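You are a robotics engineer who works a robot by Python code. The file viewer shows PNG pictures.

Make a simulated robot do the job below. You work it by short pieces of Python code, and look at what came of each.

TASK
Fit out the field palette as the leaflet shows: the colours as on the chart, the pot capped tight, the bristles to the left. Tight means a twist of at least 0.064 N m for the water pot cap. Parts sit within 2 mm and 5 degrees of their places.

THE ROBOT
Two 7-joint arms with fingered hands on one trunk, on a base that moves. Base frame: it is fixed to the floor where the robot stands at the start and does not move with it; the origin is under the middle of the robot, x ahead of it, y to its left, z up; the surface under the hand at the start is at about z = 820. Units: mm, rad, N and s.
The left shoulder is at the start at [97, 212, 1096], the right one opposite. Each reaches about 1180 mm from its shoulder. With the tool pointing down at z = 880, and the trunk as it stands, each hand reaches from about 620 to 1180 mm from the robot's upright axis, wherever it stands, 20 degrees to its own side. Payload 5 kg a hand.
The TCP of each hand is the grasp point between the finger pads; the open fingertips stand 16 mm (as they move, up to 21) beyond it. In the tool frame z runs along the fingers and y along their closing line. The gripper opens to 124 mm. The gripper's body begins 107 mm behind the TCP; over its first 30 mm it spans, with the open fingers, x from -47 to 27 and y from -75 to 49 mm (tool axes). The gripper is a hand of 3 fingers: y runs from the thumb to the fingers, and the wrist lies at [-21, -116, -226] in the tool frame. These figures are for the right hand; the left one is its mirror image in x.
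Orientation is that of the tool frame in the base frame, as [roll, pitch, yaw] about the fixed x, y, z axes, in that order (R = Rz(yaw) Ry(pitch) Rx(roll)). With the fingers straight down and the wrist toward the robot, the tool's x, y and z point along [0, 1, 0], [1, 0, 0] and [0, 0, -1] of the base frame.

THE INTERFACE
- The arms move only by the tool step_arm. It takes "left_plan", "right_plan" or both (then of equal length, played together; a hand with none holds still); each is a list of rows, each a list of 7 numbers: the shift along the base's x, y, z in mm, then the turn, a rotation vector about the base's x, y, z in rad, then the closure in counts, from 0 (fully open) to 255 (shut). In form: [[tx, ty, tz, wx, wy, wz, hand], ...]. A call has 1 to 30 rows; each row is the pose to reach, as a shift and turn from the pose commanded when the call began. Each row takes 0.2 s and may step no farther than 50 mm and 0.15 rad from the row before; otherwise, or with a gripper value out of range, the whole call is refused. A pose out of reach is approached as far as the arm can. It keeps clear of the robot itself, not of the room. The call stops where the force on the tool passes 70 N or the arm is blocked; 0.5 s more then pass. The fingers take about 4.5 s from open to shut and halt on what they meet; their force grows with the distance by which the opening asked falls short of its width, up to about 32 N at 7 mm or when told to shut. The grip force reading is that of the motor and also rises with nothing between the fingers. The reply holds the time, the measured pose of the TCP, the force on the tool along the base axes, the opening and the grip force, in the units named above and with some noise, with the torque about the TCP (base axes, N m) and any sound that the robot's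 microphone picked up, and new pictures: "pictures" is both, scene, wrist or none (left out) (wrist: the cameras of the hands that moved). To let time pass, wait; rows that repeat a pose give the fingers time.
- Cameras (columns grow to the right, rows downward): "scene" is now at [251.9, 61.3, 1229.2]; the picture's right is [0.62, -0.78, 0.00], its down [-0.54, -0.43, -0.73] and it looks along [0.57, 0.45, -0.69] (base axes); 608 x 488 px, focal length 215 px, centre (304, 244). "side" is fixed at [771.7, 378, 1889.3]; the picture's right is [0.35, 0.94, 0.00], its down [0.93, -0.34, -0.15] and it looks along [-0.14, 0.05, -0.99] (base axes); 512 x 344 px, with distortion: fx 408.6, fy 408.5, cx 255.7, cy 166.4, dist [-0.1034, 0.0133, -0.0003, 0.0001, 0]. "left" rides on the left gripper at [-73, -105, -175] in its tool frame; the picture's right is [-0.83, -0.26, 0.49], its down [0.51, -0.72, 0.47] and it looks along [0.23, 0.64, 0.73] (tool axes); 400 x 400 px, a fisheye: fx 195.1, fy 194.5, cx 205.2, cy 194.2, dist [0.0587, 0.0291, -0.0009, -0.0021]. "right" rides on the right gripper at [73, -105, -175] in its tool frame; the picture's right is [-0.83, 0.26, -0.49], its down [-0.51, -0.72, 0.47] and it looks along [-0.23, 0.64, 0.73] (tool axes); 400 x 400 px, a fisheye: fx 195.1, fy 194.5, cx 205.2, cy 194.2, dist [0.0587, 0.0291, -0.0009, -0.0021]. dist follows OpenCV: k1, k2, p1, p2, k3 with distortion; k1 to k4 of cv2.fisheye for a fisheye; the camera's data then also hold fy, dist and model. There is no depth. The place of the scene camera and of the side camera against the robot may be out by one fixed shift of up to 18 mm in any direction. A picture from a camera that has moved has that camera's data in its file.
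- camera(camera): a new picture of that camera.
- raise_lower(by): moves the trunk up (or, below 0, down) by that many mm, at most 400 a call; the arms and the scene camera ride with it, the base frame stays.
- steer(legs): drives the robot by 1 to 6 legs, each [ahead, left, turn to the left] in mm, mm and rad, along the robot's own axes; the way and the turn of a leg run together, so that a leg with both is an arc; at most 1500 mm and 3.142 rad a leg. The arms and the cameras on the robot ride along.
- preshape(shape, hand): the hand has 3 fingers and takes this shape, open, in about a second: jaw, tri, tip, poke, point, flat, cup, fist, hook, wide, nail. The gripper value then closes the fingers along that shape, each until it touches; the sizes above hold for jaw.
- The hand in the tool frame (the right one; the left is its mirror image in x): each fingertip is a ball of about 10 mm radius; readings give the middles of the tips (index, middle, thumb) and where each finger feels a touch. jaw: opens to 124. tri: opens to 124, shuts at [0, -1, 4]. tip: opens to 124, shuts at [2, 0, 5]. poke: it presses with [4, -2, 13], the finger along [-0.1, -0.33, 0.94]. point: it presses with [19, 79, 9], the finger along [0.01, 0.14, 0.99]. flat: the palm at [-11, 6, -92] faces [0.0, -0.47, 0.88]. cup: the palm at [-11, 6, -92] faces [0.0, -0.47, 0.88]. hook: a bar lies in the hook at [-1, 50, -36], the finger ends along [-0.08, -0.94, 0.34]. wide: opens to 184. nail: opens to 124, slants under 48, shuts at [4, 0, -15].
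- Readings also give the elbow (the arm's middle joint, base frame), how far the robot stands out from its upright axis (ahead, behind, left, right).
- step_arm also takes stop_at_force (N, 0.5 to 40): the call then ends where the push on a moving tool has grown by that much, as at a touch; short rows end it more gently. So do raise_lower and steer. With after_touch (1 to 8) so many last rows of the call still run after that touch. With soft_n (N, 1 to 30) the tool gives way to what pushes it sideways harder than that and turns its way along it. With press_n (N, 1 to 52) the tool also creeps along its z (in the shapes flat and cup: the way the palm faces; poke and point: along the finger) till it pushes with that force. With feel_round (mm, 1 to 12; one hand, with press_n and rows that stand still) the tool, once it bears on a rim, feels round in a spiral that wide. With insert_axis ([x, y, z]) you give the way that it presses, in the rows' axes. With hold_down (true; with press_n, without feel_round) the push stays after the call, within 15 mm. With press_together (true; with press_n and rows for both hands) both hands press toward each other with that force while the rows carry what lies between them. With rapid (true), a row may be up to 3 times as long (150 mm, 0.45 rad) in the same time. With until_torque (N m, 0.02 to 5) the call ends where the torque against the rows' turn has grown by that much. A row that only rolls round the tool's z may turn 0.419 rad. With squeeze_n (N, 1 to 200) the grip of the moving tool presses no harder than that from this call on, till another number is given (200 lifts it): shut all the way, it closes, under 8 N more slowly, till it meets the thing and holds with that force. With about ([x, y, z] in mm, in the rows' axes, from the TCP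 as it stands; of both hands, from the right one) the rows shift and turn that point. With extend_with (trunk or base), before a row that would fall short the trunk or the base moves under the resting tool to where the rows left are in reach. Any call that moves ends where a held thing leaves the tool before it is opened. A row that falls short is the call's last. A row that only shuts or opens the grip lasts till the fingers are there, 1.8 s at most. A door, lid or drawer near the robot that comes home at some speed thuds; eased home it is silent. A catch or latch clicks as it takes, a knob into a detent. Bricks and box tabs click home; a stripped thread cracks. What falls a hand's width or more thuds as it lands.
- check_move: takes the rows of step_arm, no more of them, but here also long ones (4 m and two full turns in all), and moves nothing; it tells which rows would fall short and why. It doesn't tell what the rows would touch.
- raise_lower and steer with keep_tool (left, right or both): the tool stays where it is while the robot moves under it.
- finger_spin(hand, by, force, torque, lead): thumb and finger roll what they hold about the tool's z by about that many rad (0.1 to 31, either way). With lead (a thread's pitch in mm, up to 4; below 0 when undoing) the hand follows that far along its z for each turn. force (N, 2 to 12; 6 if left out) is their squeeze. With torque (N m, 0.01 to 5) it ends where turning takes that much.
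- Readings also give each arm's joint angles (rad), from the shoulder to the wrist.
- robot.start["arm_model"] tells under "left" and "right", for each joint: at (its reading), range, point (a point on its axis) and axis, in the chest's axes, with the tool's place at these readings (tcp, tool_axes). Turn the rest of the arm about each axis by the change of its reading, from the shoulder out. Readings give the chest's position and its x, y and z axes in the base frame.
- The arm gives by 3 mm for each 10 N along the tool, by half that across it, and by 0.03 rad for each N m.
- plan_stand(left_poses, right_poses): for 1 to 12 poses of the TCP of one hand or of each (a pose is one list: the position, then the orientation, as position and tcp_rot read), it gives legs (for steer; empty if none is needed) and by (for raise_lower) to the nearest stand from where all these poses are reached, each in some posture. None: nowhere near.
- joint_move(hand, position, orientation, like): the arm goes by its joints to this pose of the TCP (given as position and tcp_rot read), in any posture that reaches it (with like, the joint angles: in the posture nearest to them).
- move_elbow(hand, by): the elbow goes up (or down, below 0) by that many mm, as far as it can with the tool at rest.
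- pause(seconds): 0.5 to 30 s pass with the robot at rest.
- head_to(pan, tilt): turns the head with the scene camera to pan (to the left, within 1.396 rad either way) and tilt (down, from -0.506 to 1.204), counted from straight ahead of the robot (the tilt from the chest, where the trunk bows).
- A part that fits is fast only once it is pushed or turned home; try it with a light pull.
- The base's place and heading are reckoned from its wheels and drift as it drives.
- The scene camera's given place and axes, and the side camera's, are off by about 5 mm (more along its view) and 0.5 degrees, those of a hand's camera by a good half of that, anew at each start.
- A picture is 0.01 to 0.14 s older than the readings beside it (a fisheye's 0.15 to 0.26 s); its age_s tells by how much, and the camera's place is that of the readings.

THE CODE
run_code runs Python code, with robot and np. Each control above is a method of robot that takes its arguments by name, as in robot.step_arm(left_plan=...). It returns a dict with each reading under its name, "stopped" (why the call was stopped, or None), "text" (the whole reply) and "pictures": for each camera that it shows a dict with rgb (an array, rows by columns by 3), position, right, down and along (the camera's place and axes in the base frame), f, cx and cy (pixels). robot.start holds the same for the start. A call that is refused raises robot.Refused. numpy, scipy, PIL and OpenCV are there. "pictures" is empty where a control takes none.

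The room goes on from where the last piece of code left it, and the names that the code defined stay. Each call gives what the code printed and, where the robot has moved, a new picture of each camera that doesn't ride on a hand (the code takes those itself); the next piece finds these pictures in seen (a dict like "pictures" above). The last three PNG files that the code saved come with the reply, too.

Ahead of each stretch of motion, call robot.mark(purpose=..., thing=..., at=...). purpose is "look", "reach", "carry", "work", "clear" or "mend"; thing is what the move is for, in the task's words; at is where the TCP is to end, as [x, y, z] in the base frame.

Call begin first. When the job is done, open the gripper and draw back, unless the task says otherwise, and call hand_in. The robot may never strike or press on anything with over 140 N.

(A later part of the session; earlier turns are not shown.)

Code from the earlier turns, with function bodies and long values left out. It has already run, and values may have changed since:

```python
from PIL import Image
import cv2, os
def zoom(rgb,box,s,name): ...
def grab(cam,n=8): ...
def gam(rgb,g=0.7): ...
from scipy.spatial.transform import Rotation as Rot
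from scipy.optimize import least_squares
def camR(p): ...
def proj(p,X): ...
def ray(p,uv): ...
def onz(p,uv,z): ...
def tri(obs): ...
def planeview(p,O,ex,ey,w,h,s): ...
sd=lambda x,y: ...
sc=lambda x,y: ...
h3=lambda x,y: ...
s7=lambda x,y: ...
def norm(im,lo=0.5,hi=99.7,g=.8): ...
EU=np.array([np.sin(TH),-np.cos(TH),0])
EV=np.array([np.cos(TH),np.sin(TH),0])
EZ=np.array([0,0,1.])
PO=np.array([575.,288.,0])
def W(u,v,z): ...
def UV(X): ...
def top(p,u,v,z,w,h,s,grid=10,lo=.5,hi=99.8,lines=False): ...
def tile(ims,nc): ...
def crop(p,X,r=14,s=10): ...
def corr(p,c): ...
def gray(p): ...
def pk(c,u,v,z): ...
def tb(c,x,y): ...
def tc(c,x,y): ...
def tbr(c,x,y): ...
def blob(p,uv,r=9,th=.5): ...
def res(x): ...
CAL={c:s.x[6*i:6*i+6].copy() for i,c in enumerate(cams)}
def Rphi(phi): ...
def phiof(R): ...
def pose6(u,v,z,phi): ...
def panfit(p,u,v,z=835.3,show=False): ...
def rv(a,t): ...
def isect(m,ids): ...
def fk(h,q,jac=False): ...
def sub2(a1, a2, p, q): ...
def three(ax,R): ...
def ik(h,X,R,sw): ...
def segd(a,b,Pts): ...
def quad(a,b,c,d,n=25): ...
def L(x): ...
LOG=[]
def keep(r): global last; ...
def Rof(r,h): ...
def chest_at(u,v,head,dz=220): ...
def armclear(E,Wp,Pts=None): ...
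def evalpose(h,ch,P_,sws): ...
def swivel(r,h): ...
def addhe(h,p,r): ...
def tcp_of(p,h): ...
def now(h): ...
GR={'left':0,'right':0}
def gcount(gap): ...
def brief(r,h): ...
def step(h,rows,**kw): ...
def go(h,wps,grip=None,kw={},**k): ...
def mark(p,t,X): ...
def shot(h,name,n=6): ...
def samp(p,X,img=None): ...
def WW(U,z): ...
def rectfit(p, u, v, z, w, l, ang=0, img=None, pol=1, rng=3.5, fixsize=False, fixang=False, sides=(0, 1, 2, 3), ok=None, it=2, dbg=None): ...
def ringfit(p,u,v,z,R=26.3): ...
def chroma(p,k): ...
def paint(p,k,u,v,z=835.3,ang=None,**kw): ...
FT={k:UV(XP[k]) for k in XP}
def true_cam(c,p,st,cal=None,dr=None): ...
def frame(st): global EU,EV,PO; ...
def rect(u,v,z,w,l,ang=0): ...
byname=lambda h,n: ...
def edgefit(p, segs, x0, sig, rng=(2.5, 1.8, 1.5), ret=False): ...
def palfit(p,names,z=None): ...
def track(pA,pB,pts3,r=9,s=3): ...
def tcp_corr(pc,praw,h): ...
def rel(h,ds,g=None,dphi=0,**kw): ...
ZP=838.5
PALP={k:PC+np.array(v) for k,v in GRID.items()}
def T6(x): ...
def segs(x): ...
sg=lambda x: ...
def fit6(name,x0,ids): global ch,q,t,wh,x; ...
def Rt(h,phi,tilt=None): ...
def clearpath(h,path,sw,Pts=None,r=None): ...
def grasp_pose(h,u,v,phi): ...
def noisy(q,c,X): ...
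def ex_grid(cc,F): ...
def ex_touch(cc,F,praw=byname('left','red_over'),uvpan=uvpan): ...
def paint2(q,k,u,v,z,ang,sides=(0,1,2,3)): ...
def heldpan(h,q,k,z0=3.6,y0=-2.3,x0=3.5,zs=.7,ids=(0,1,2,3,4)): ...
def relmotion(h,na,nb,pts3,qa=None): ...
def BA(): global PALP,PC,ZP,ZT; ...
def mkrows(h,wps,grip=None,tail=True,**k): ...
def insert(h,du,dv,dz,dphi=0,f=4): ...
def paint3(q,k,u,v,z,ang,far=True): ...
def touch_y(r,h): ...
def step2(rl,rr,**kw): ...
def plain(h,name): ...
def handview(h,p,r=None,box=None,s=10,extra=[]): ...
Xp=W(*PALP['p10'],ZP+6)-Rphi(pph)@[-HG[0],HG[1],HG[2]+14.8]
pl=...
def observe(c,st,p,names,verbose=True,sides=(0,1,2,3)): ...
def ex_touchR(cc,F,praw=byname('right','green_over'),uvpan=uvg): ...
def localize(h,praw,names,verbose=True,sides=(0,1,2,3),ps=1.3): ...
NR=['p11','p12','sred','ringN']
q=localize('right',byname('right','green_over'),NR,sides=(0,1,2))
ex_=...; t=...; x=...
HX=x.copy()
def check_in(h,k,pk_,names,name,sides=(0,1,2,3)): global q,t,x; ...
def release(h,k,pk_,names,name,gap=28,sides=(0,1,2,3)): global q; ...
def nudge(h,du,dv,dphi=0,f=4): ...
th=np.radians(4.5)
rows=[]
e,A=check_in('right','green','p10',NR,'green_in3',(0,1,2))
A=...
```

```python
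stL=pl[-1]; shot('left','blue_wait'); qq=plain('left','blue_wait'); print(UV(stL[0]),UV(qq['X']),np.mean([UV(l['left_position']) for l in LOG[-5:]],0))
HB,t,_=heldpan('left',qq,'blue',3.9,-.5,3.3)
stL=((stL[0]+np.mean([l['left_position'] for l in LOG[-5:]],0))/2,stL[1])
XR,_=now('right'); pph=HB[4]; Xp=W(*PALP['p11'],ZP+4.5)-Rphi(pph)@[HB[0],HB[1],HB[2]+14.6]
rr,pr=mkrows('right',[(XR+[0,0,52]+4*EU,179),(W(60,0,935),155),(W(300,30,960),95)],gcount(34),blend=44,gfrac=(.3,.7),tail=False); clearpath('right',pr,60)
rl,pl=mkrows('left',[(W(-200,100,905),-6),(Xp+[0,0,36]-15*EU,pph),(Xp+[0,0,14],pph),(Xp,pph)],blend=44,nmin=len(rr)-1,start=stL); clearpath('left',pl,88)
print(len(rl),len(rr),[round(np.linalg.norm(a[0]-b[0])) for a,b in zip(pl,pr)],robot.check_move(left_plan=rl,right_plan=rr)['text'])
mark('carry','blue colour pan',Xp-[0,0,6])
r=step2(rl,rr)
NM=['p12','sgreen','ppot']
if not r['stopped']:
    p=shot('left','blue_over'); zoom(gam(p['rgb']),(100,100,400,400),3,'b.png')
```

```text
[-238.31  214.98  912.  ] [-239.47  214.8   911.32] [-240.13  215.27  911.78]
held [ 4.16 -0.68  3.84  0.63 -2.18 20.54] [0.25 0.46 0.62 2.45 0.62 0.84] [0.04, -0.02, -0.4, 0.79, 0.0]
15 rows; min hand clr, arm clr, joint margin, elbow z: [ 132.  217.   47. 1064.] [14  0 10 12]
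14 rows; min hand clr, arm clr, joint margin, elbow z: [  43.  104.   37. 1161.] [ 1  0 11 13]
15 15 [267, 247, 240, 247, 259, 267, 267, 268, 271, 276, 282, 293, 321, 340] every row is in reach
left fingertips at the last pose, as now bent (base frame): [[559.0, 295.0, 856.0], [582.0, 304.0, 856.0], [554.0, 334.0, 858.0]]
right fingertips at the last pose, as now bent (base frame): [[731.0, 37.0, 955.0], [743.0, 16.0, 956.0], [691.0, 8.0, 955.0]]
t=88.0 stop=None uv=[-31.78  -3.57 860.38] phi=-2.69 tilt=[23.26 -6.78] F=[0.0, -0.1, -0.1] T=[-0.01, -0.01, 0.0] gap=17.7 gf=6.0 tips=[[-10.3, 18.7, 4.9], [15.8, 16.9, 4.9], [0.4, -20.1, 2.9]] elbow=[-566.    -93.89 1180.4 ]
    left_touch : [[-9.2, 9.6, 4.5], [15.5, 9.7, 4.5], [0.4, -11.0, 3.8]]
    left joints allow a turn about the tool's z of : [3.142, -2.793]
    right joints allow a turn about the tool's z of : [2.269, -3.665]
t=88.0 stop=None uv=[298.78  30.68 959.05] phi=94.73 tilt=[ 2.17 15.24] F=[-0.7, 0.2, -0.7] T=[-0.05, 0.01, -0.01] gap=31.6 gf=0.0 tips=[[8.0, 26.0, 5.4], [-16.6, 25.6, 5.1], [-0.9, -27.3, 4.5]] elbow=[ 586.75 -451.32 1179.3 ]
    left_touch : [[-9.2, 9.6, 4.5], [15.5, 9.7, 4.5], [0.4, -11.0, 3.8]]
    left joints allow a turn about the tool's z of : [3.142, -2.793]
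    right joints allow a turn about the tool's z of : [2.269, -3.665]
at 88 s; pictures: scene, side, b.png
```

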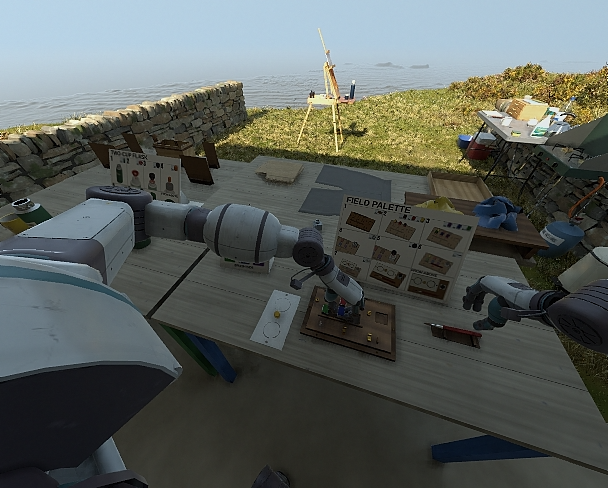

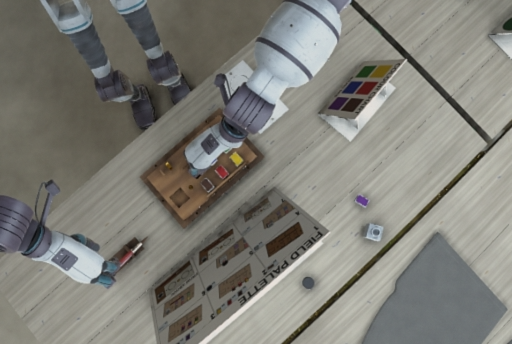

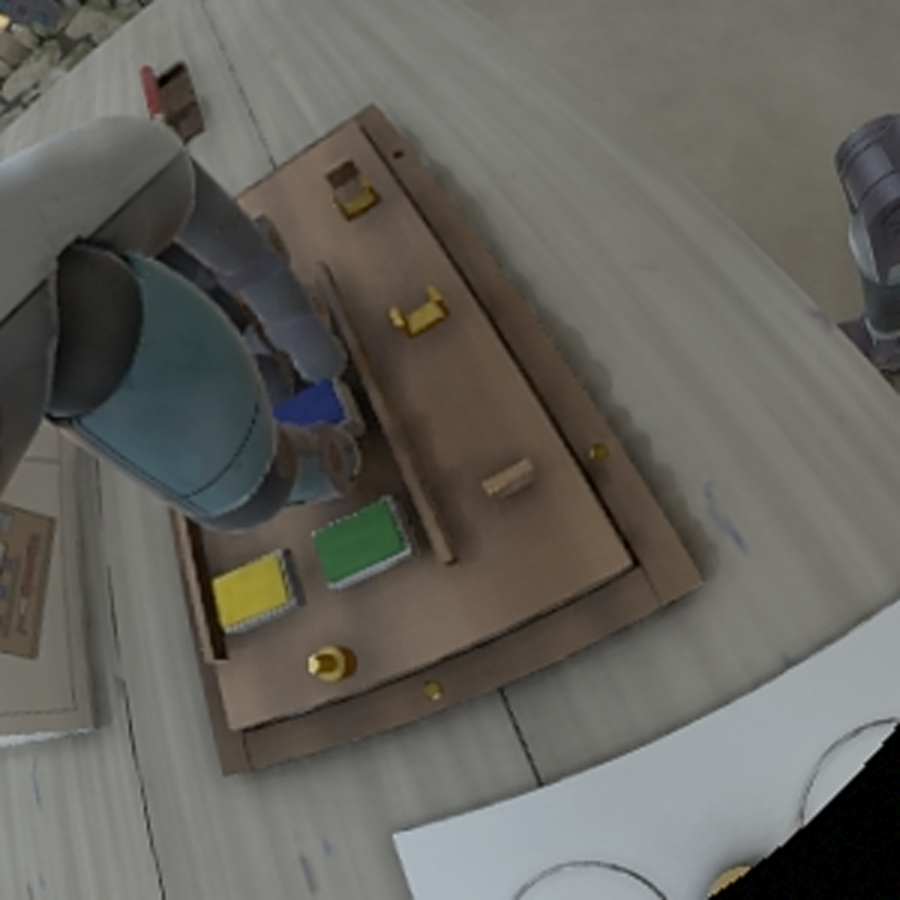

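```python
# straight landmark edges: (p0,p1,z,outward normal,polarity)
ED={'bfL':((-122,-74),(-40,-74),0,(0,-1),-1),'bfM':((-40,-74),(40,-74),0,(0,-1),-1),'bfR':((40,-74),(120,-74),0,(0,-1),-1),
    'blN':((-126,-70),(-126,-10),0,(-1,0),-1),'blF':((-126,40),(-126,72),0,(-1,0),-1),'bb':((-124,76),(-106,76),0,(0,1),-1),
    'plRN':((-175.7,-140),(-175.3,-50),1,(1,0),-1),'plRF':((-175.3,-50),(-174.8,32),1,(1,0),-1),'plF':((-179,35.5),(-215,35.7),1,(0,1),-1)}
def edgepts(q,k,rng=3):
    a,b,zi,n,pol=ED[k]; z=[ZP,FT['ringF'][2]][zi]; a,b,n=map(np.array,(a,b,n)); f=np.linspace(0,1,int(np.linalg.norm(b-a))); B=a+f[:,None]*(b-a); t=np.linspace(-rng,rng,61)
    g=pol*np.gradient(samp(q,WW(B[:,None]+t[None,:,None]*n,z)),axis=1); k_=g.argmax(1); m=(k_>2)&(k_<58)&(g.max(1)>.3*np.median(g.max(1)))
    w=np.clip(g-.55*g.max(1,keepdims=True),0,None)*(np.abs(t[None]-t[k_][:,None])<1.8); o=(w@t)/np.maximum(w.sum(1),1e-9)
    return f[m],o[m],B[m],n,z
refs=[localize('left',byname('left',n),['p00','p10','p11','p12'],False) for n in ['red_in2','red_rel2','brown_in2','brown_rel','pal2']]
for k in ED:
    os_=[]
    for q_ in refs:
        f,o,B,n,z=edgepts(q_,k); uv=proj(q_,WW(B,z)); m=(np.linalg.norm(uv-[205,194],axis=1)<232)&(uv<398).all(1)
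        if m.sum()>.7*np.linalg.norm(np.subtract(ED[k][0],ED[k][1])):
            s=least_squares(lambda y:y[0]+(y[1]-y[0])*f[m]-o[m],[0,0],loss='soft_l1',f_scale=.3); os_.append(s.x)
    os_=np.array(os_); print(k,os_.mean(1)); o=np.median(os_,0); a,b,zi,n,pol=ED[k]
    ED[k]=(tuple(np.array(a)+o[0]*np.array(n)),tuple(np.array(b)+o[1]*np.array(n)),zi,n,pol)
def loc_edges(h,praw,ks,verbose=True):
    gray(praw); p=corr(praw,CAL[h]); c=np.zeros(6); X,R=tcp_of(praw,h); cam=lambda c:noisy(p,c,X)
    for rng in [3.5,2]:
        q=cam(c); O=[]
        for k in ks:
            f,o,B,n,z=edgepts(q,k,rng); uv=proj(q,WW(B+o[:,None]*n,z)); m=(np.linalg.norm(uv-[205,194],axis=1)<232)&(uv<398).all(1); O.append((uv[m],B[m],n,z))
        def f_(c):
            q=cam(c); return np.concatenate([((UV(onz(q,uv,z))[:,:2]-B)@n)/.7 for uv,B,n,z in O]+[c[:3]/1.3,c[3:]/1.7])
        s=least_squares(f_,c,loss='soft_l1'); c=s.x
    q=cam(c); q['X']=X+c[:3]; q['R']=Rot.from_rotvec(c[3:]/1000).as_matrix()@R; q['st']=(q['X'],q['R'])
    if verbose: print('edge loc shift',UV(PO+c[:3]),c[3:],[round(float(np.median((UV(onz(q,uv,z))[:,:2]-B)@n)),2) for uv,B,n,z in O if len(uv)],'TCP',UV(q['X']),round(phiof(q['R']),2))
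    return q
EK=['bfL','bfM','bfR','blN','blF','bb','plRN','plRF','plF']
q=loc_edges('left',byname('left','blue_over'),EK); print(UV(Xp),UV(last['left_position']))
print(paint(q,'sgreen',*FT['sgreen']),paint(q,'syellow',*FT['syellow']),PALP['p10'],PALP['p00'])
for ids in [(0,1,2,3,4),(0,1,3)]:
    x,t,ex_=heldpan('left',q,'blue',3.9,-.5,4,ids=ids); print(UV(t(0,0,14.6))-np.r_[PALP['p11'],ZP],phiof(q['R'])-x[4])
handview('left',q,box=(175,205,245,275),s=14,extra=ex_+[(rect(*PALP['p11'],ZP,22,33),'red')]).save('a.png')
```

```text
bfL [ 0.12 -0.03  0.18  0.07  0.14]
bfM [-0.02 -0.1   0.15 -0.07  0.05]
bfR [-0.28 -0.35 -0.04 -0.39 -0.22]
blN [ 0.52  0.94  0.29 -0.01  0.26]
blF [ 0.48  0.42  0.1  -0.    0.01]
bb [-0.22 -0.3  -0.22 -0.32 -0.2 ]
Traceback (most recent call last):
  File "code62", line 18, in <module>
    os_=np.array(os_); print(k,os_.mean(1)); o=np.median(os_,0); a,b,zi,n,pol=ED[k]
                               ~~~~~~~~^^^
numpy.exceptions.AxisError: axis 1 is out of bounds for array of dimension 1
at 88 s; pictures: none, as the robot has not moved
```

```python
refs2=refs[:2]+[localize('left',byname('left',n),['p10','p11','p12','ringF'],False) for n in ['yel_in','yel_rel']]+[localize('left',byname('left','brown_grip'),['p00','p10','p11','p12','ringF'],False)]
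for k in ['plRN','plRF','plF']:
    os_=[]
    for q_ in refs2:
        f,o,B,n,z=edgepts(q_,k); uv=proj(q_,WW(B,z)); m=(np.linalg.norm(uv-[205,194],axis=1)<232)&(uv<398).all(1)
        if m.sum()>.7*np.linalg.norm(np.subtract(ED[k][0],ED[k][1])):
            s=least_squares(lambda y:y[0]+(y[1]-y[0])*f[m]-o[m],[0,0],loss='soft_l1',f_scale=.3); os_.append(s.x)
    if not os_: continue
    os_=np.array(os_); print(k,os_.mean(1)); o=np.median(os_,0); a,b,zi,n,pol=ED[k]
    ED[k]=(tuple(np.array(a)+o[0]*np.array(n)),tuple(np.array(b)+o[1]*np.array(n)),zi,n,pol)
def loc_edges(h,praw,ks,verbose=True):
    gray(praw); p=corr(praw,CAL[h]); c=np.zeros(6); X,R=tcp_of(praw,h); cam=lambda c:noisy(p,c,X)
    for rng in [3.5,2]:
        q=cam(c); O=[]
        for k in ks:
            f,o,B,n,z=edgepts(q,k,rng); uv=proj(q,WW(B+o[:,None]*n,z)); m=(np.linalg.norm(uv-[205,194],axis=1)<232)&(uv<398).all(1); O.append((uv[m],B[m],n,z))
        def f_(c):
            q=cam(c); return np.concatenate([((UV(onz(q,uv,z))[:,:2]-B)@n)/.7 for uv,B,n,z in O if len(uv)]+[c[:3]/1.3,c[3:]/1.7])
        s=least_squares(f_,c,loss='soft_l1'); c=s.x
    q=cam(c); q['X']=X+c[:3]; q['R']=Rot.from_rotvec(c[3:]/1000).as_matrix()@R; q['st']=(q['X'],q['R'])
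    if verbose: print('edge loc shift',UV(PO+c[:3]),c[3:],[round(float(np.median((UV(onz(q,uv,z))[:,:2]-B)@n)),2) for uv,B,n,z in O if len(uv)],'TCP',UV(q['X']),round(phiof(q['R']),2))
    return q
EK=['bfL','bfM','bfR','blN','blF','bb','plRF','plF']
q=loc_edges('left',byname('left','blue_over'),EK); print(UV(Xp),UV(last['left_position']))
print(paint(q,'sgreen',*FT['sgreen']),paint(q,'syellow',*FT['syellow']),PALP['p10'],PALP['p00'])
for ids in [(0,1,2,3,4),(0,1,3)]:
    x,t,ex_=heldpan('left',q,'blue',3.9,-.5,4,ids=ids); print(UV(t(0,0,14.6))-np.r_[PALP['p11'],ZP],phiof(q['R'])-x[4])
handview('left',q,box=(175,205,245,275),s=14,extra=ex_+[(rect(*PALP['p11'],ZP,22,33),'red')]).save('a.png')
```

```text
plRN [-1.58 -1.5 ]
plRF [-0.66 -1.23 -1.09 -1.01 -1.28]
plF [-0.86 -0.84 -0.69 -0.92]
edge loc shift [ 0.32  0.54 -0.05] [1.27 5.69 1.83] [-0.02, 0.06, 0.01, -0.01, 0.14, 0.17, 0.14, 0.06] TCP [-31.46  -3.03 860.33] -2.58
[-30.62  -3.3  861.93] [-31.49  -3.63 859.8 ]
(array([-81.49,   1.07,  89.33,  29.66,  19.11]), 0.051476841425346365) (array([-81.36,  47.3 ,  89.21,  30.47,  18.8 ]), 0.04162093038495307) [-81.19   0.9 ] [-81.13  46.87]
held [ 4.13 -0.54  3.96  0.03 -2.75 14.52] [0.24 0.45 0.61 2.35 0.66 0.39] [-0.14, -0.04, 0.01, 0.4, -0.05]
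[-0.62  0.04  2.74] 0.1749606638081258
held [ 4.12 -0.57  3.96 -0.35 -2.51 14.6 ] [0.26 0.46 0.62 2.54 0.96 0.5 ] [-0.13, -0.04, 0.44]
[-0.55  0.02  2.73] -0.06672793672532551
at 88 s; pictures: a.png
```

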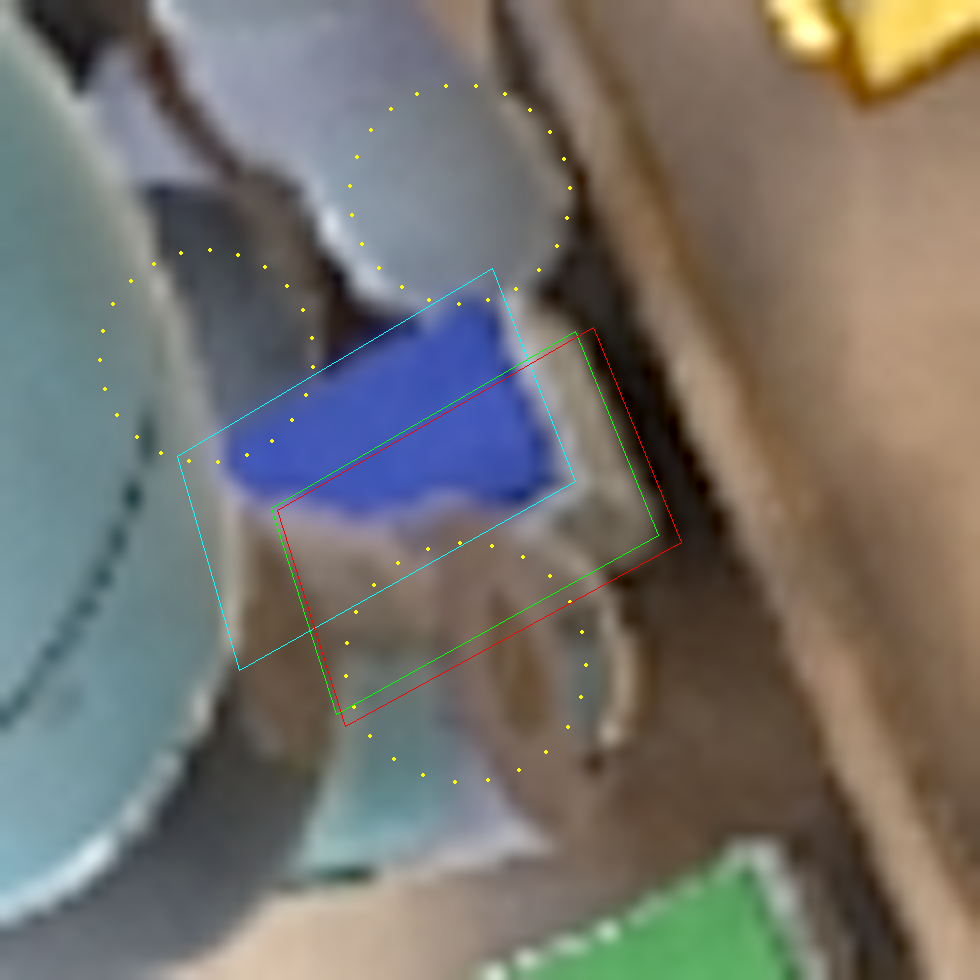

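```python
HX=x.copy()
def lean_in(h,du,dv,dz,lean,dphi=0,f=4.5):
    th=np.radians(lean); rows=[]
    zs=[-dz*.15,-dz*.35]+[-dz*.35-1.3*i for i in range(1,int((dz*.65+5)/1.3)+1)]
    for i,z in enumerate(zs):
        a=.55 if i==0 else 1
        rows.append(L(np.r_[a*(du*EU+(dv-18.5*th)*EV)+z*EZ,a*(th*EU+np.radians(dphi)*EZ),255]))
    return step(h,rows,stop_at_force=f)
def check_e(k,pk_,name):
    global q,x,t
    h='left'; shot(h,name); q=loc_edges(h,byname(h,name),EK)
    x,t,ex_=heldpan(h,q,k,HX[2],HX[1],HX[0],ids=(0,1,3)); B_=UV(t(0,0,x[5]))-np.r_[PALP[pk_],ZP]; print('bottom vs pocket',B_)
    return B_,handview(h,q,box=(185,215,235,265),s=16,extra=ex_+[(rect(*PALP[pk_],ZP,22,33),'red')])
def release_e(k,pk_,name,gap=28):
    global q
    h='left'; mark('clear',k+' colour pan',now(h)[0]+[0,0,45]); r=rel(h,[(0,0,0.3)],gcount(gap))
    shot(h,name); q=loc_edges(h,byname(h,name),EK)
    return handview(h,q,box=(185,215,235,265),s=16,extra=[(rect(*PALP[pk_],ZP,22,33),'red'),(rect(*PALP[pk_],ZP+8.7,20.6,31.6),'cyan')])
r=lean_in('left',.15,.45,3.5,-5)
e,A=check_e('blue','p11','blue_in')
if e[2]<-.3 and abs(e[1]-.2)<.7: A=tile([A,release_e('blue','p11','blue_rel')],2)
A.save('a.png')
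```

```text
t=90.1 stop=stopped in row 7 (left hand): the force on the tool changed by as much as was asked; the commanded pose now lies on the row's line, as far along as the tool got uv=[-29.99  -1.32 857.73] phi=-2.58 tilt=[ 19.43 -93.29] F=[-0.4, -0.6, 0.9] T=[0.02, -0.04, -0.03] gap=17.7 gf=6.4 tips=[[-10.3, 18.7, 4.9], [15.8, 16.9, 4.9], [0.4, -20.1, 2.9]] elbow=[-558.59  -90.37 1180.7 ]
    left_touch : [[-9.7, 9.5, 4.9], [15.9, 8.7, 4.7], [0.1, -10.6, 4.2]]
    left joints allow a turn about the tool's z of : [2.967, -2.793]
    stopped in row 7 (left hand) : the force on the tool changed by as much as was asked; the commanded pose now lies on the row's line, as far along as the tool got
edge loc shift [-1.06 -0.65 -0.97] [1.31 4.45 0.83] [0.04, -0.0, 0.05, 0.06, 0.16, 0.18, 0.14, 0.06] TCP [-31.04  -1.97 856.76] -2.53
held [ 3.63 -0.12  3.79 -3.97  1.08 14.6 ] [0.27 0.54 0.66 4.08 1.07 0.5 ] [-0.04, -0.01, 0.99]
bottom vs pocket [ 1.15 -1.07 -0.84]
at 90 s; pictures: scene, side, a.png
```

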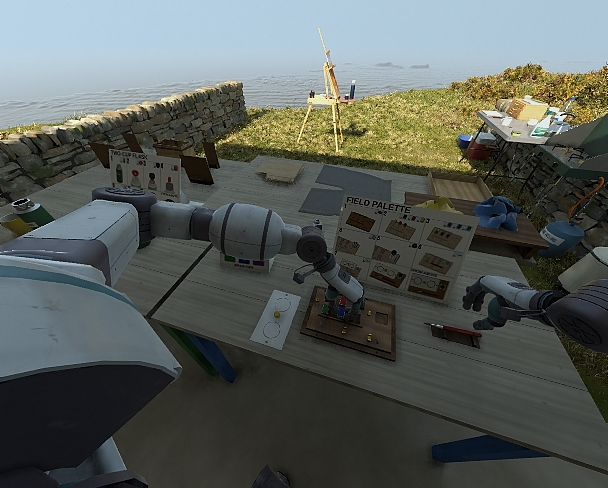

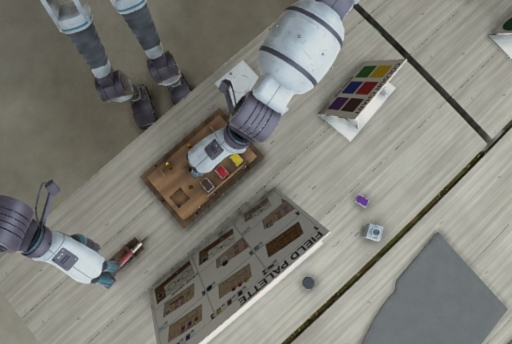

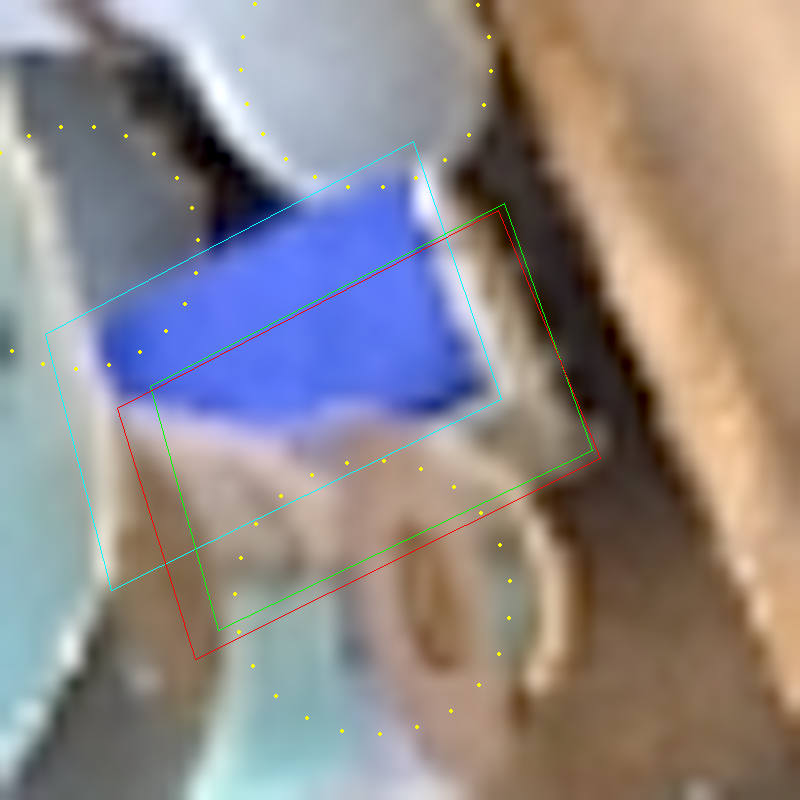

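```python
qa=loc_edges('left',byname('left','blue_over'),EK,False); qb=q
for q_ in (qa,qb):
    for ids in [(0,1),(0,1,2),(0,1,2,4)]:
        x,t,ex_=heldpan('left',q_,'blue',3.96,-.55,4.12,ids=ids); print('   ',UV(t(0,0,14.6))-np.r_[PALP['p11'],ZP])
def rawcrop(p,box,s,g=.6,k=1.6): 
    x0,y0,x1,y1=box; im=p['rgbf'][y0:y1,x0:x1]; return Image.fromarray(gam(cv2.resize((im/np.percentile(im,99)*240).astype(np.float32),None,fx=s,fy=s,interpolation=cv2.INTER_CUBIC),g))
tile([rawcrop(q_,(185,215,235,265),16) for q_ in (qa,qb)],2).save('a.png')
S5={c:grab(c,6) for c in ['scene','right']}
frame(None); tile([crop(true_cam(c,S5[c],1),W(-31,0,845),16,20) for c in S5],2).save('b.png'); frame(1)
```

```text
held [ 3.99 -0.62  4.   -2.34 -2.05 14.6 ] [0.25 0.48 0.62 3.29 0.96 0.5 ] [0.0, 0.0]
    [-0.14 -0.12  2.67]
held [ 4.07 -0.62  4.05 -2.49 -2.18 14.28] [0.24 0.47 0.62 3.15 0.91 0.44] [-0.05, 0.0, 0.05]
    [-0.08 -0.05  2.62]
held [ 4.07 -0.53  3.99 -1.21 -2.26 14.3 ] [0.24 0.45 0.61 2.61 0.69 0.44] [-0.05, -0.0, 0.04, -0.07]
    [-0.32 -0.05  2.67]
held [ 3.59 -0.1   3.78 -3.92  1.1  14.6 ] [0.27 0.54 0.67 4.06 1.08 0.5 ] [-0.01, 0.01]
    [ 1.15 -1.11 -0.82]
held [ 3.71 -0.02  3.83 -3.47  1.01 10.73] [0.27 0.53 0.66 3.73 1.05 0.65] [-0.09, 0.01, 0.13]
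    [ 1.12 -0.99 -0.89]
held [ 3.71 -0.11  3.84 -4.39  1.01 10.53] [0.26 0.51 0.65 3.77 0.82 0.61] [-0.09, 0.01, 0.13, -0.06]
    [ 1.27 -1.   -0.89]
at 90 s; pictures: a.png, b.png
```

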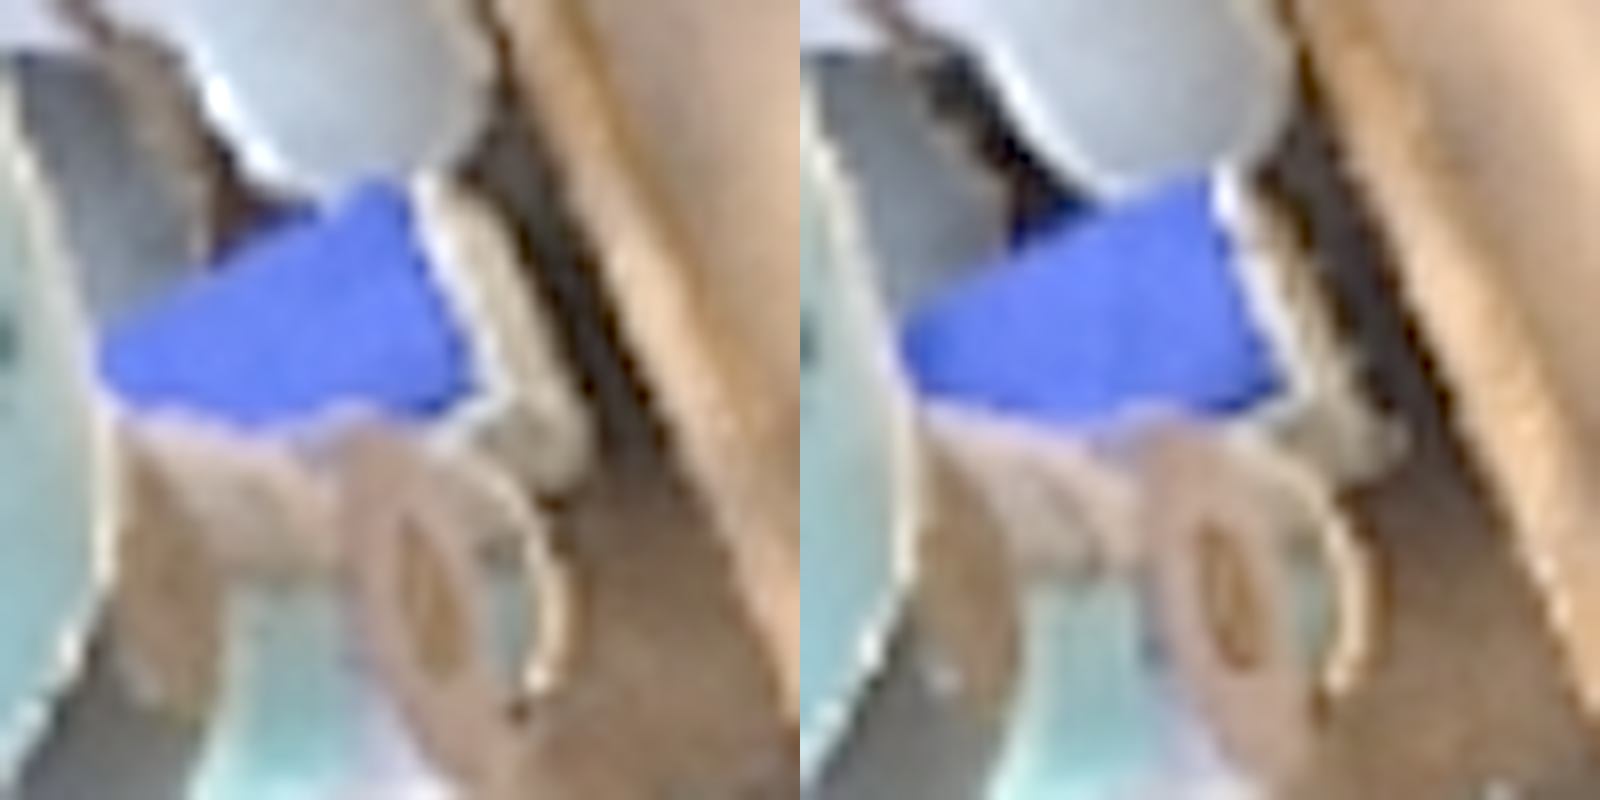

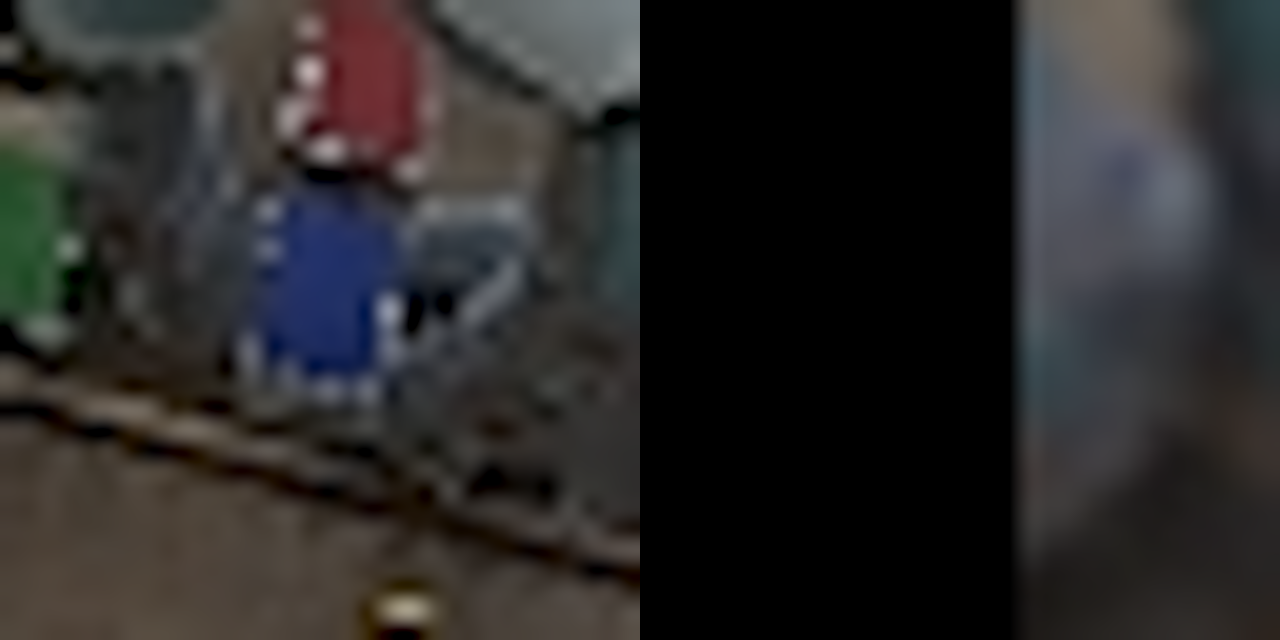

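```python
r=step('left',[L(np.r_[-.75*EU+z*EZ,0,0,0,255]) for z in [.3,-.4,-1.2,-2,-2.8,-3.6]],stop_at_force=3.5)
shot('left','blue_in2'); qc=loc_edges('left',byname('left','blue_in2'),EK); print(UV(r['left_position']))
for ids in [(0,1),(0,1,4)]:
    x,t,ex_=heldpan('left',qc,'blue',3.96,-.55,4.12,ids=ids); print('   ',UV(t(0,0,14.6))-np.r_[PALP['p11'],ZP])
tile([rawcrop(q_,(185,215,235,265),16) for q_ in (qb,qc)],2).save('a.png')
```

```text
t=91.5 stop=stopped in row 4 (left hand): the force on the tool changed by as much as was asked; the commanded pose now lies on the row's line, as far along as the tool got uv=[-30.91  -1.44 855.42] phi=-2.64 tilt=[ 17.13 -93.2 ] F=[0.2, -1.2, 0.8] T=[-0.01, 0.0, 0.0] gap=17.6 gf=5.7 tips=[[-10.3, 18.7, 4.9], [16.8, 18.0, 5.4], [-0.5, -19.2, 2.9]] elbow=[-559.08  -88.89 1180.  ]
    left_touch : [[-8.7, 11.4, 5.4], [15.9, 9.7, 5.3], [0.7, -10.5, 4.1]]
    left joints allow a turn about the tool's z of : [2.967, -2.793]
    stopped in row 4 (left hand) : the force on the tool changed by as much as was asked; the commanded pose now lies on the row's line, as far along as the tool got
edge loc shift [-0.86 -0.41  1.24] [2.05 2.06 2.05] [0.02, 0.02, 0.02, 0.08, 0.08, 0.16, 0.11, 0.04] TCP [-31.77  -1.85 856.66] -2.52
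[-32.45  -1.96 856.7 ]
held [ 3.59 -0.01  3.75 -6.35  0.91 14.6 ] [0.27 0.57 0.68 4.8  1.04 0.5 ] [-0.0, 0.0]
    [ 1.09 -0.97 -0.84]
held [ 3.59  0.06  3.71 -5.23  0.97 14.6 ] [0.28 0.58 0.7  4.53 0.93 0.5 ] [-0.01, -0.0, -0.18]
    [ 0.88 -0.96 -0.83]
at 92 s; pictures: scene, side, a.png
```

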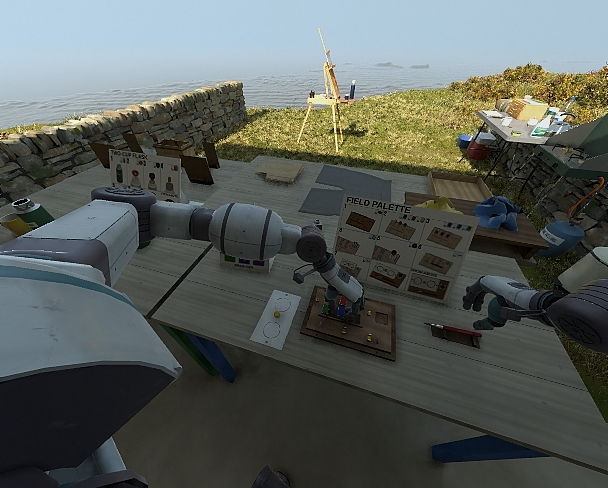

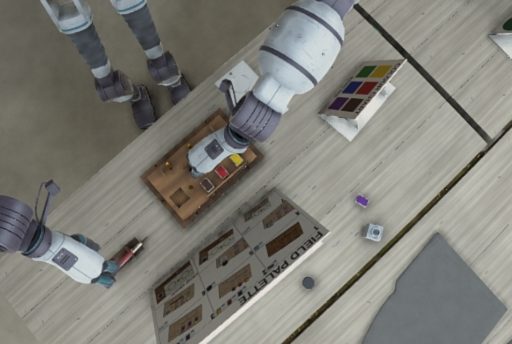

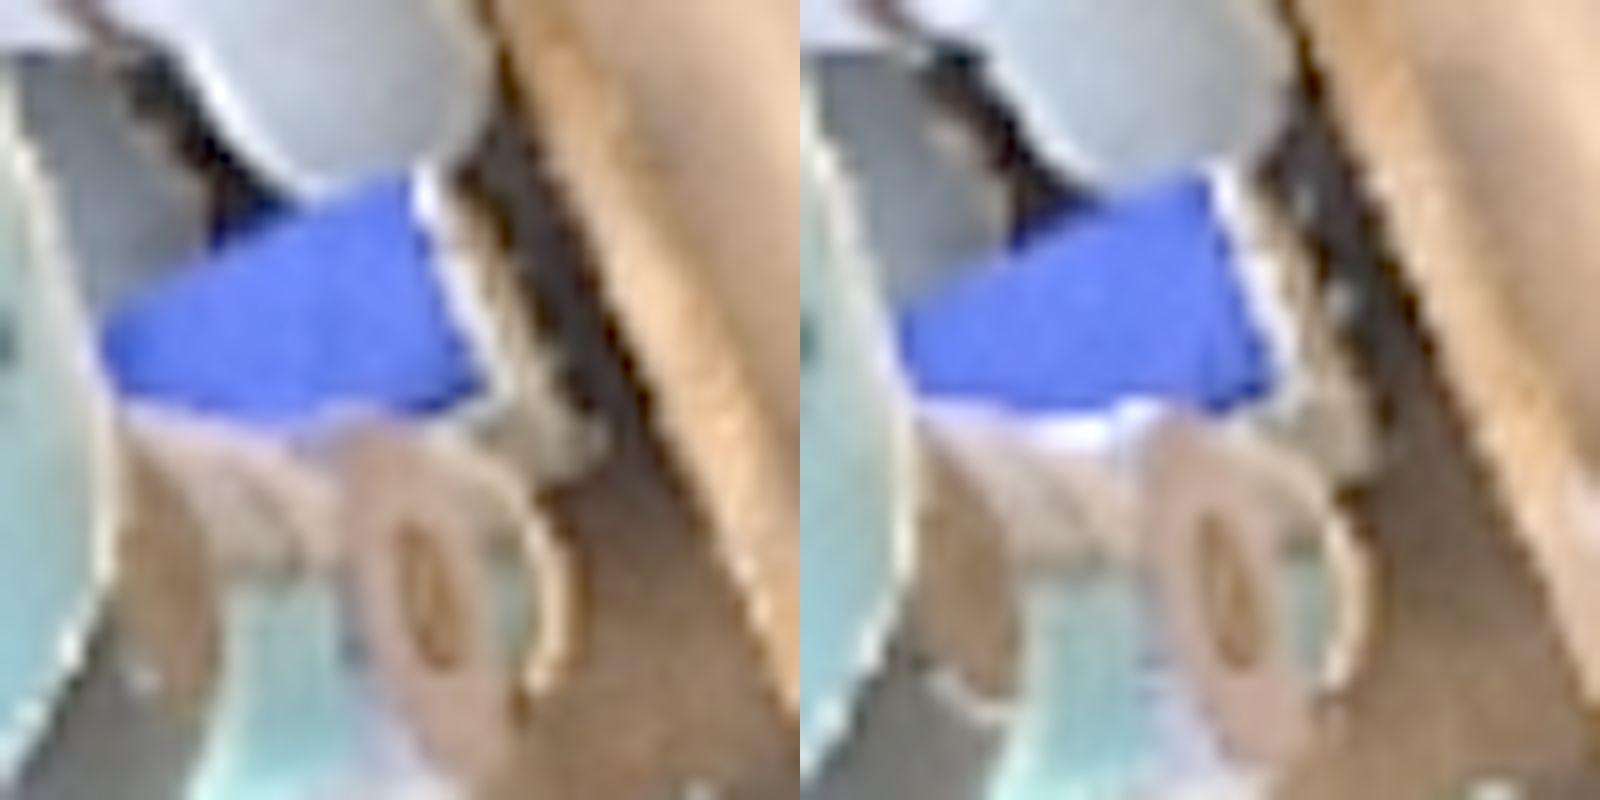

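```python
th=np.radians(-4)
r=step('left',[L(np.r_[.15*EU+(1.22*a-.55)*EV+z*EZ,a*th*EU,255]) for a,z in [(.2,.4),(.7,.2),(1,-.2),(1,-.4)]])
shot('left','blue_in3'); qd=loc_edges('left',byname('left','blue_in3'),EK); print(UV(r['left_position']))
for ids in [(0,1),(0,1,2)]:
    x,t,ex_=heldpan('left',qd,'blue',3.96,-.55,4.12,ids=ids); print('   ',UV(t(0,0,14.6))-np.r_[PALP['p11'],ZP])
tile([rawcrop(qd,(185,215,235,265),16),handview('left',qd,box=(185,215,235,265),s=16,extra=[(rect(*PALP['p11'],ZP,22,33),'red')])],2).save('a.png')
```

```text
t=92.7 stop=None uv=[-32.05  -0.1  858.28] phi=-2.48 tilt=[  18.55 -166.6 ] F=[-0.3, -2.6, 2.0] T=[-0.03, -0.04, 0.01] gap=17.3 gf=5.9 tips=[[-10.3, 18.7, 4.9], [16.8, 18.0, 5.4], [-1.4, -19.0, 2.8]] elbow=[-559.32  -89.76 1173.3 ]
    left_touch : [[-9.7, 10.7, 6.0], [15.3, 9.7, 5.4], [0.3, -10.8, 3.9]]
    left joints allow a turn about the tool's z of : [2.967, -2.967]
edge loc shift [ 0.05 -1.24 -0.36] [1.8  1.51 1.52] [0.02, 0.05, -0.0, 0.04, 0.17, 0.14, 0.12, 0.11] TCP [-32.    -1.34 857.92] -2.39
[-30.95  -0.62 857.8 ]
held [ 3.65  0.19  3.69 -4.15  1.09 14.6 ] [0.28 0.59 0.72 4.13 1.   0.5 ] [0.0, 0.0]
    [ 0.54 -1.75  0.34]
held [ 3.77  0.17  3.77 -4.82  0.76  9.92] [0.27 0.56 0.69 3.97 1.   0.57] [-0.08, 0.0, 0.13]
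    [ 0.7  -1.64  0.25]
at 93 s; pictures: scene, side, a.png
```

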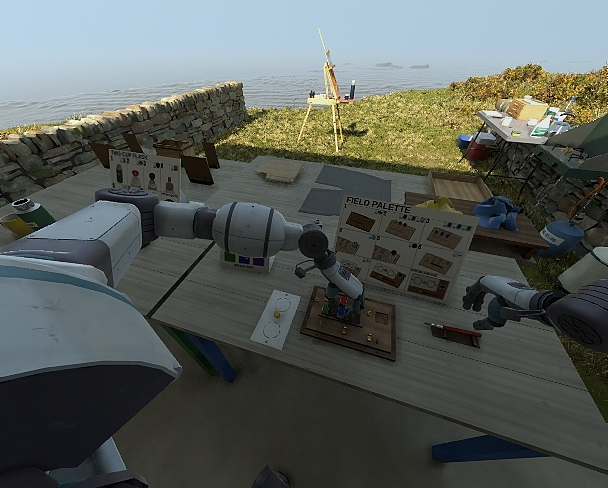

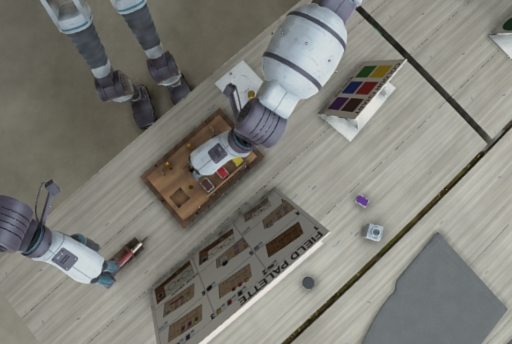

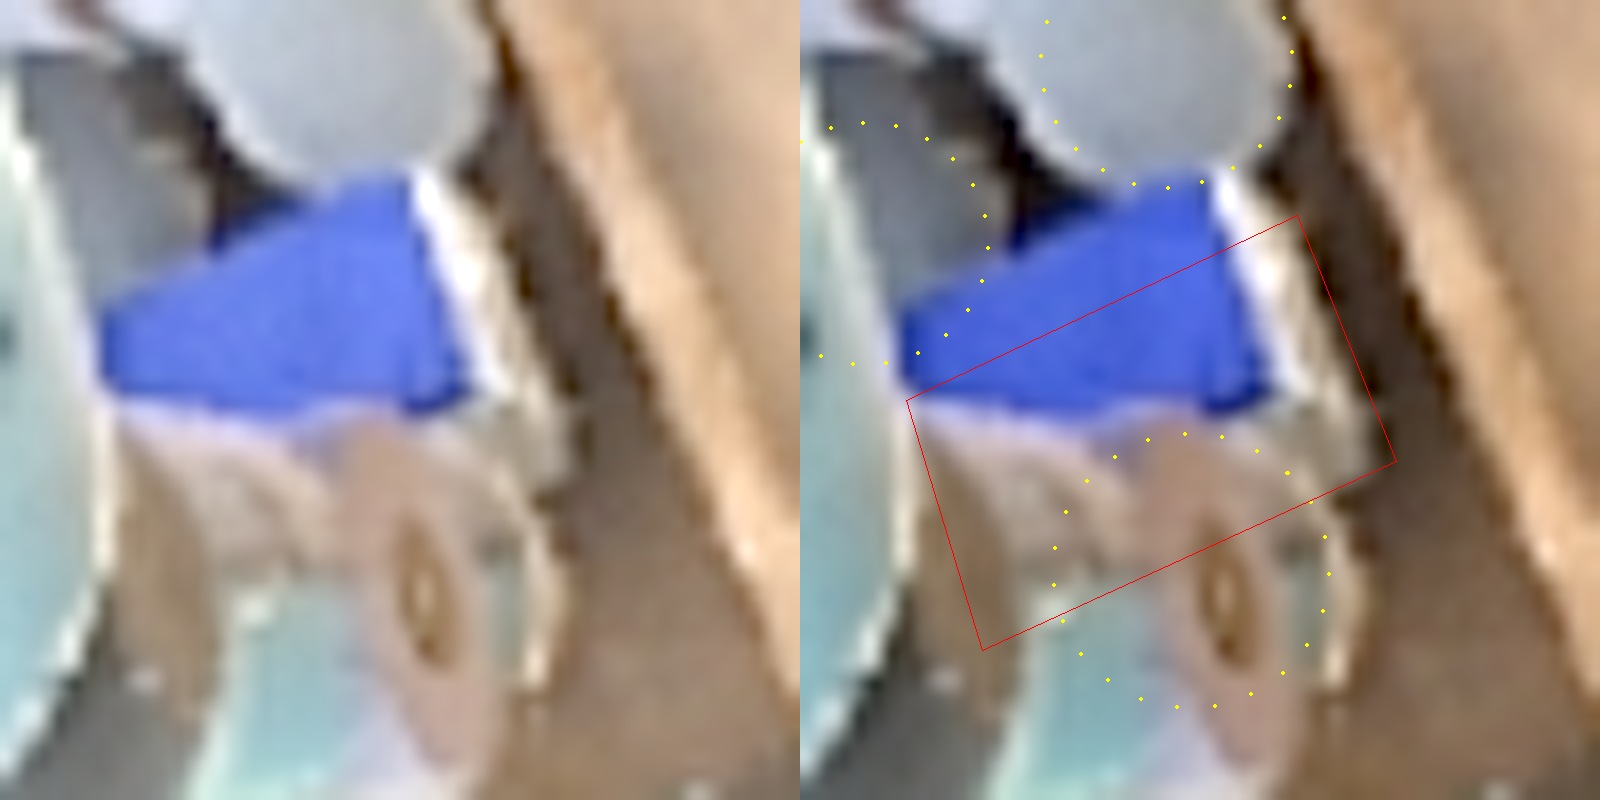

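```python
r=step('left',[L(np.r_[a*1.85*EU-.15*EV+z*EZ,0,0,0,255]) for a,z in [(.7,.9),(1,.8),(1,0),(1,-.7),(1,-.9)]])
shot('left','blue_in4'); qd=loc_edges('left',byname('left','blue_in4'),EK); print(UV(r['left_position']))
for ids in [(0,1),(0,1,2)]:
    x,t,ex_=heldpan('left',qd,'blue',3.96,-.55,4.12,ids=ids); print('   ',UV(t(0,0,14.6))-np.r_[PALP['p11'],ZP])
tile([rawcrop(qd,(185,215,235,265),16),handview('left',qd,box=(185,215,235,265),s=16,extra=[(rect(*PALP['p11'],ZP,22,33),'red')])],2).save('a.png')
```

```text
t=93.9 stop=None uv=[-30.46  -0.15 856.73] phi=-2.35 tilt=[  17.31 -162.74] F=[-0.7, 0.8, 3.1] T=[-0.02, -0.03, 0.03] gap=17.3 gf=5.7 tips=[[-8.2, 18.4, 5.8], [16.1, 17.1, 4.0], [-0.8, -19.8, 3.2]] elbow=[-553.44  -87.14 1175.7 ]
    left_touch : [[-8.6, 10.2, 4.5], [18.6, 11.2, 10.4], [0.1, -10.5, 4.0]]
    left joints allow a turn about the tool's z of : [2.967, -2.967]
edge loc shift [ 0.52 -1.55  0.32] [ 2.94  3.3  -0.49] [0.03, 0.01, -0.01, 0.12, 0.25, 0.12, 0.18, 0.15] TCP [-29.94  -1.7  857.05] -2.38
[-30.37  -1.06 856.1 ]
held [ 3.23 -0.3   3.88 -4.12 -2.52 14.6 ] [0.26 0.53 0.63 4.28 1.02 0.5 ] [-0.01, -0.0]
    [ 2.01 -2.41 -0.66]
held [ 3.36 -0.33  3.96 -4.83 -2.88  9.22] [0.25 0.52 0.63 4.31 1.02 0.72] [-0.1, 0.0, 0.17]
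    [ 2.17 -2.29 -0.75]
at 94 s; pictures: scene, side, a.png
```

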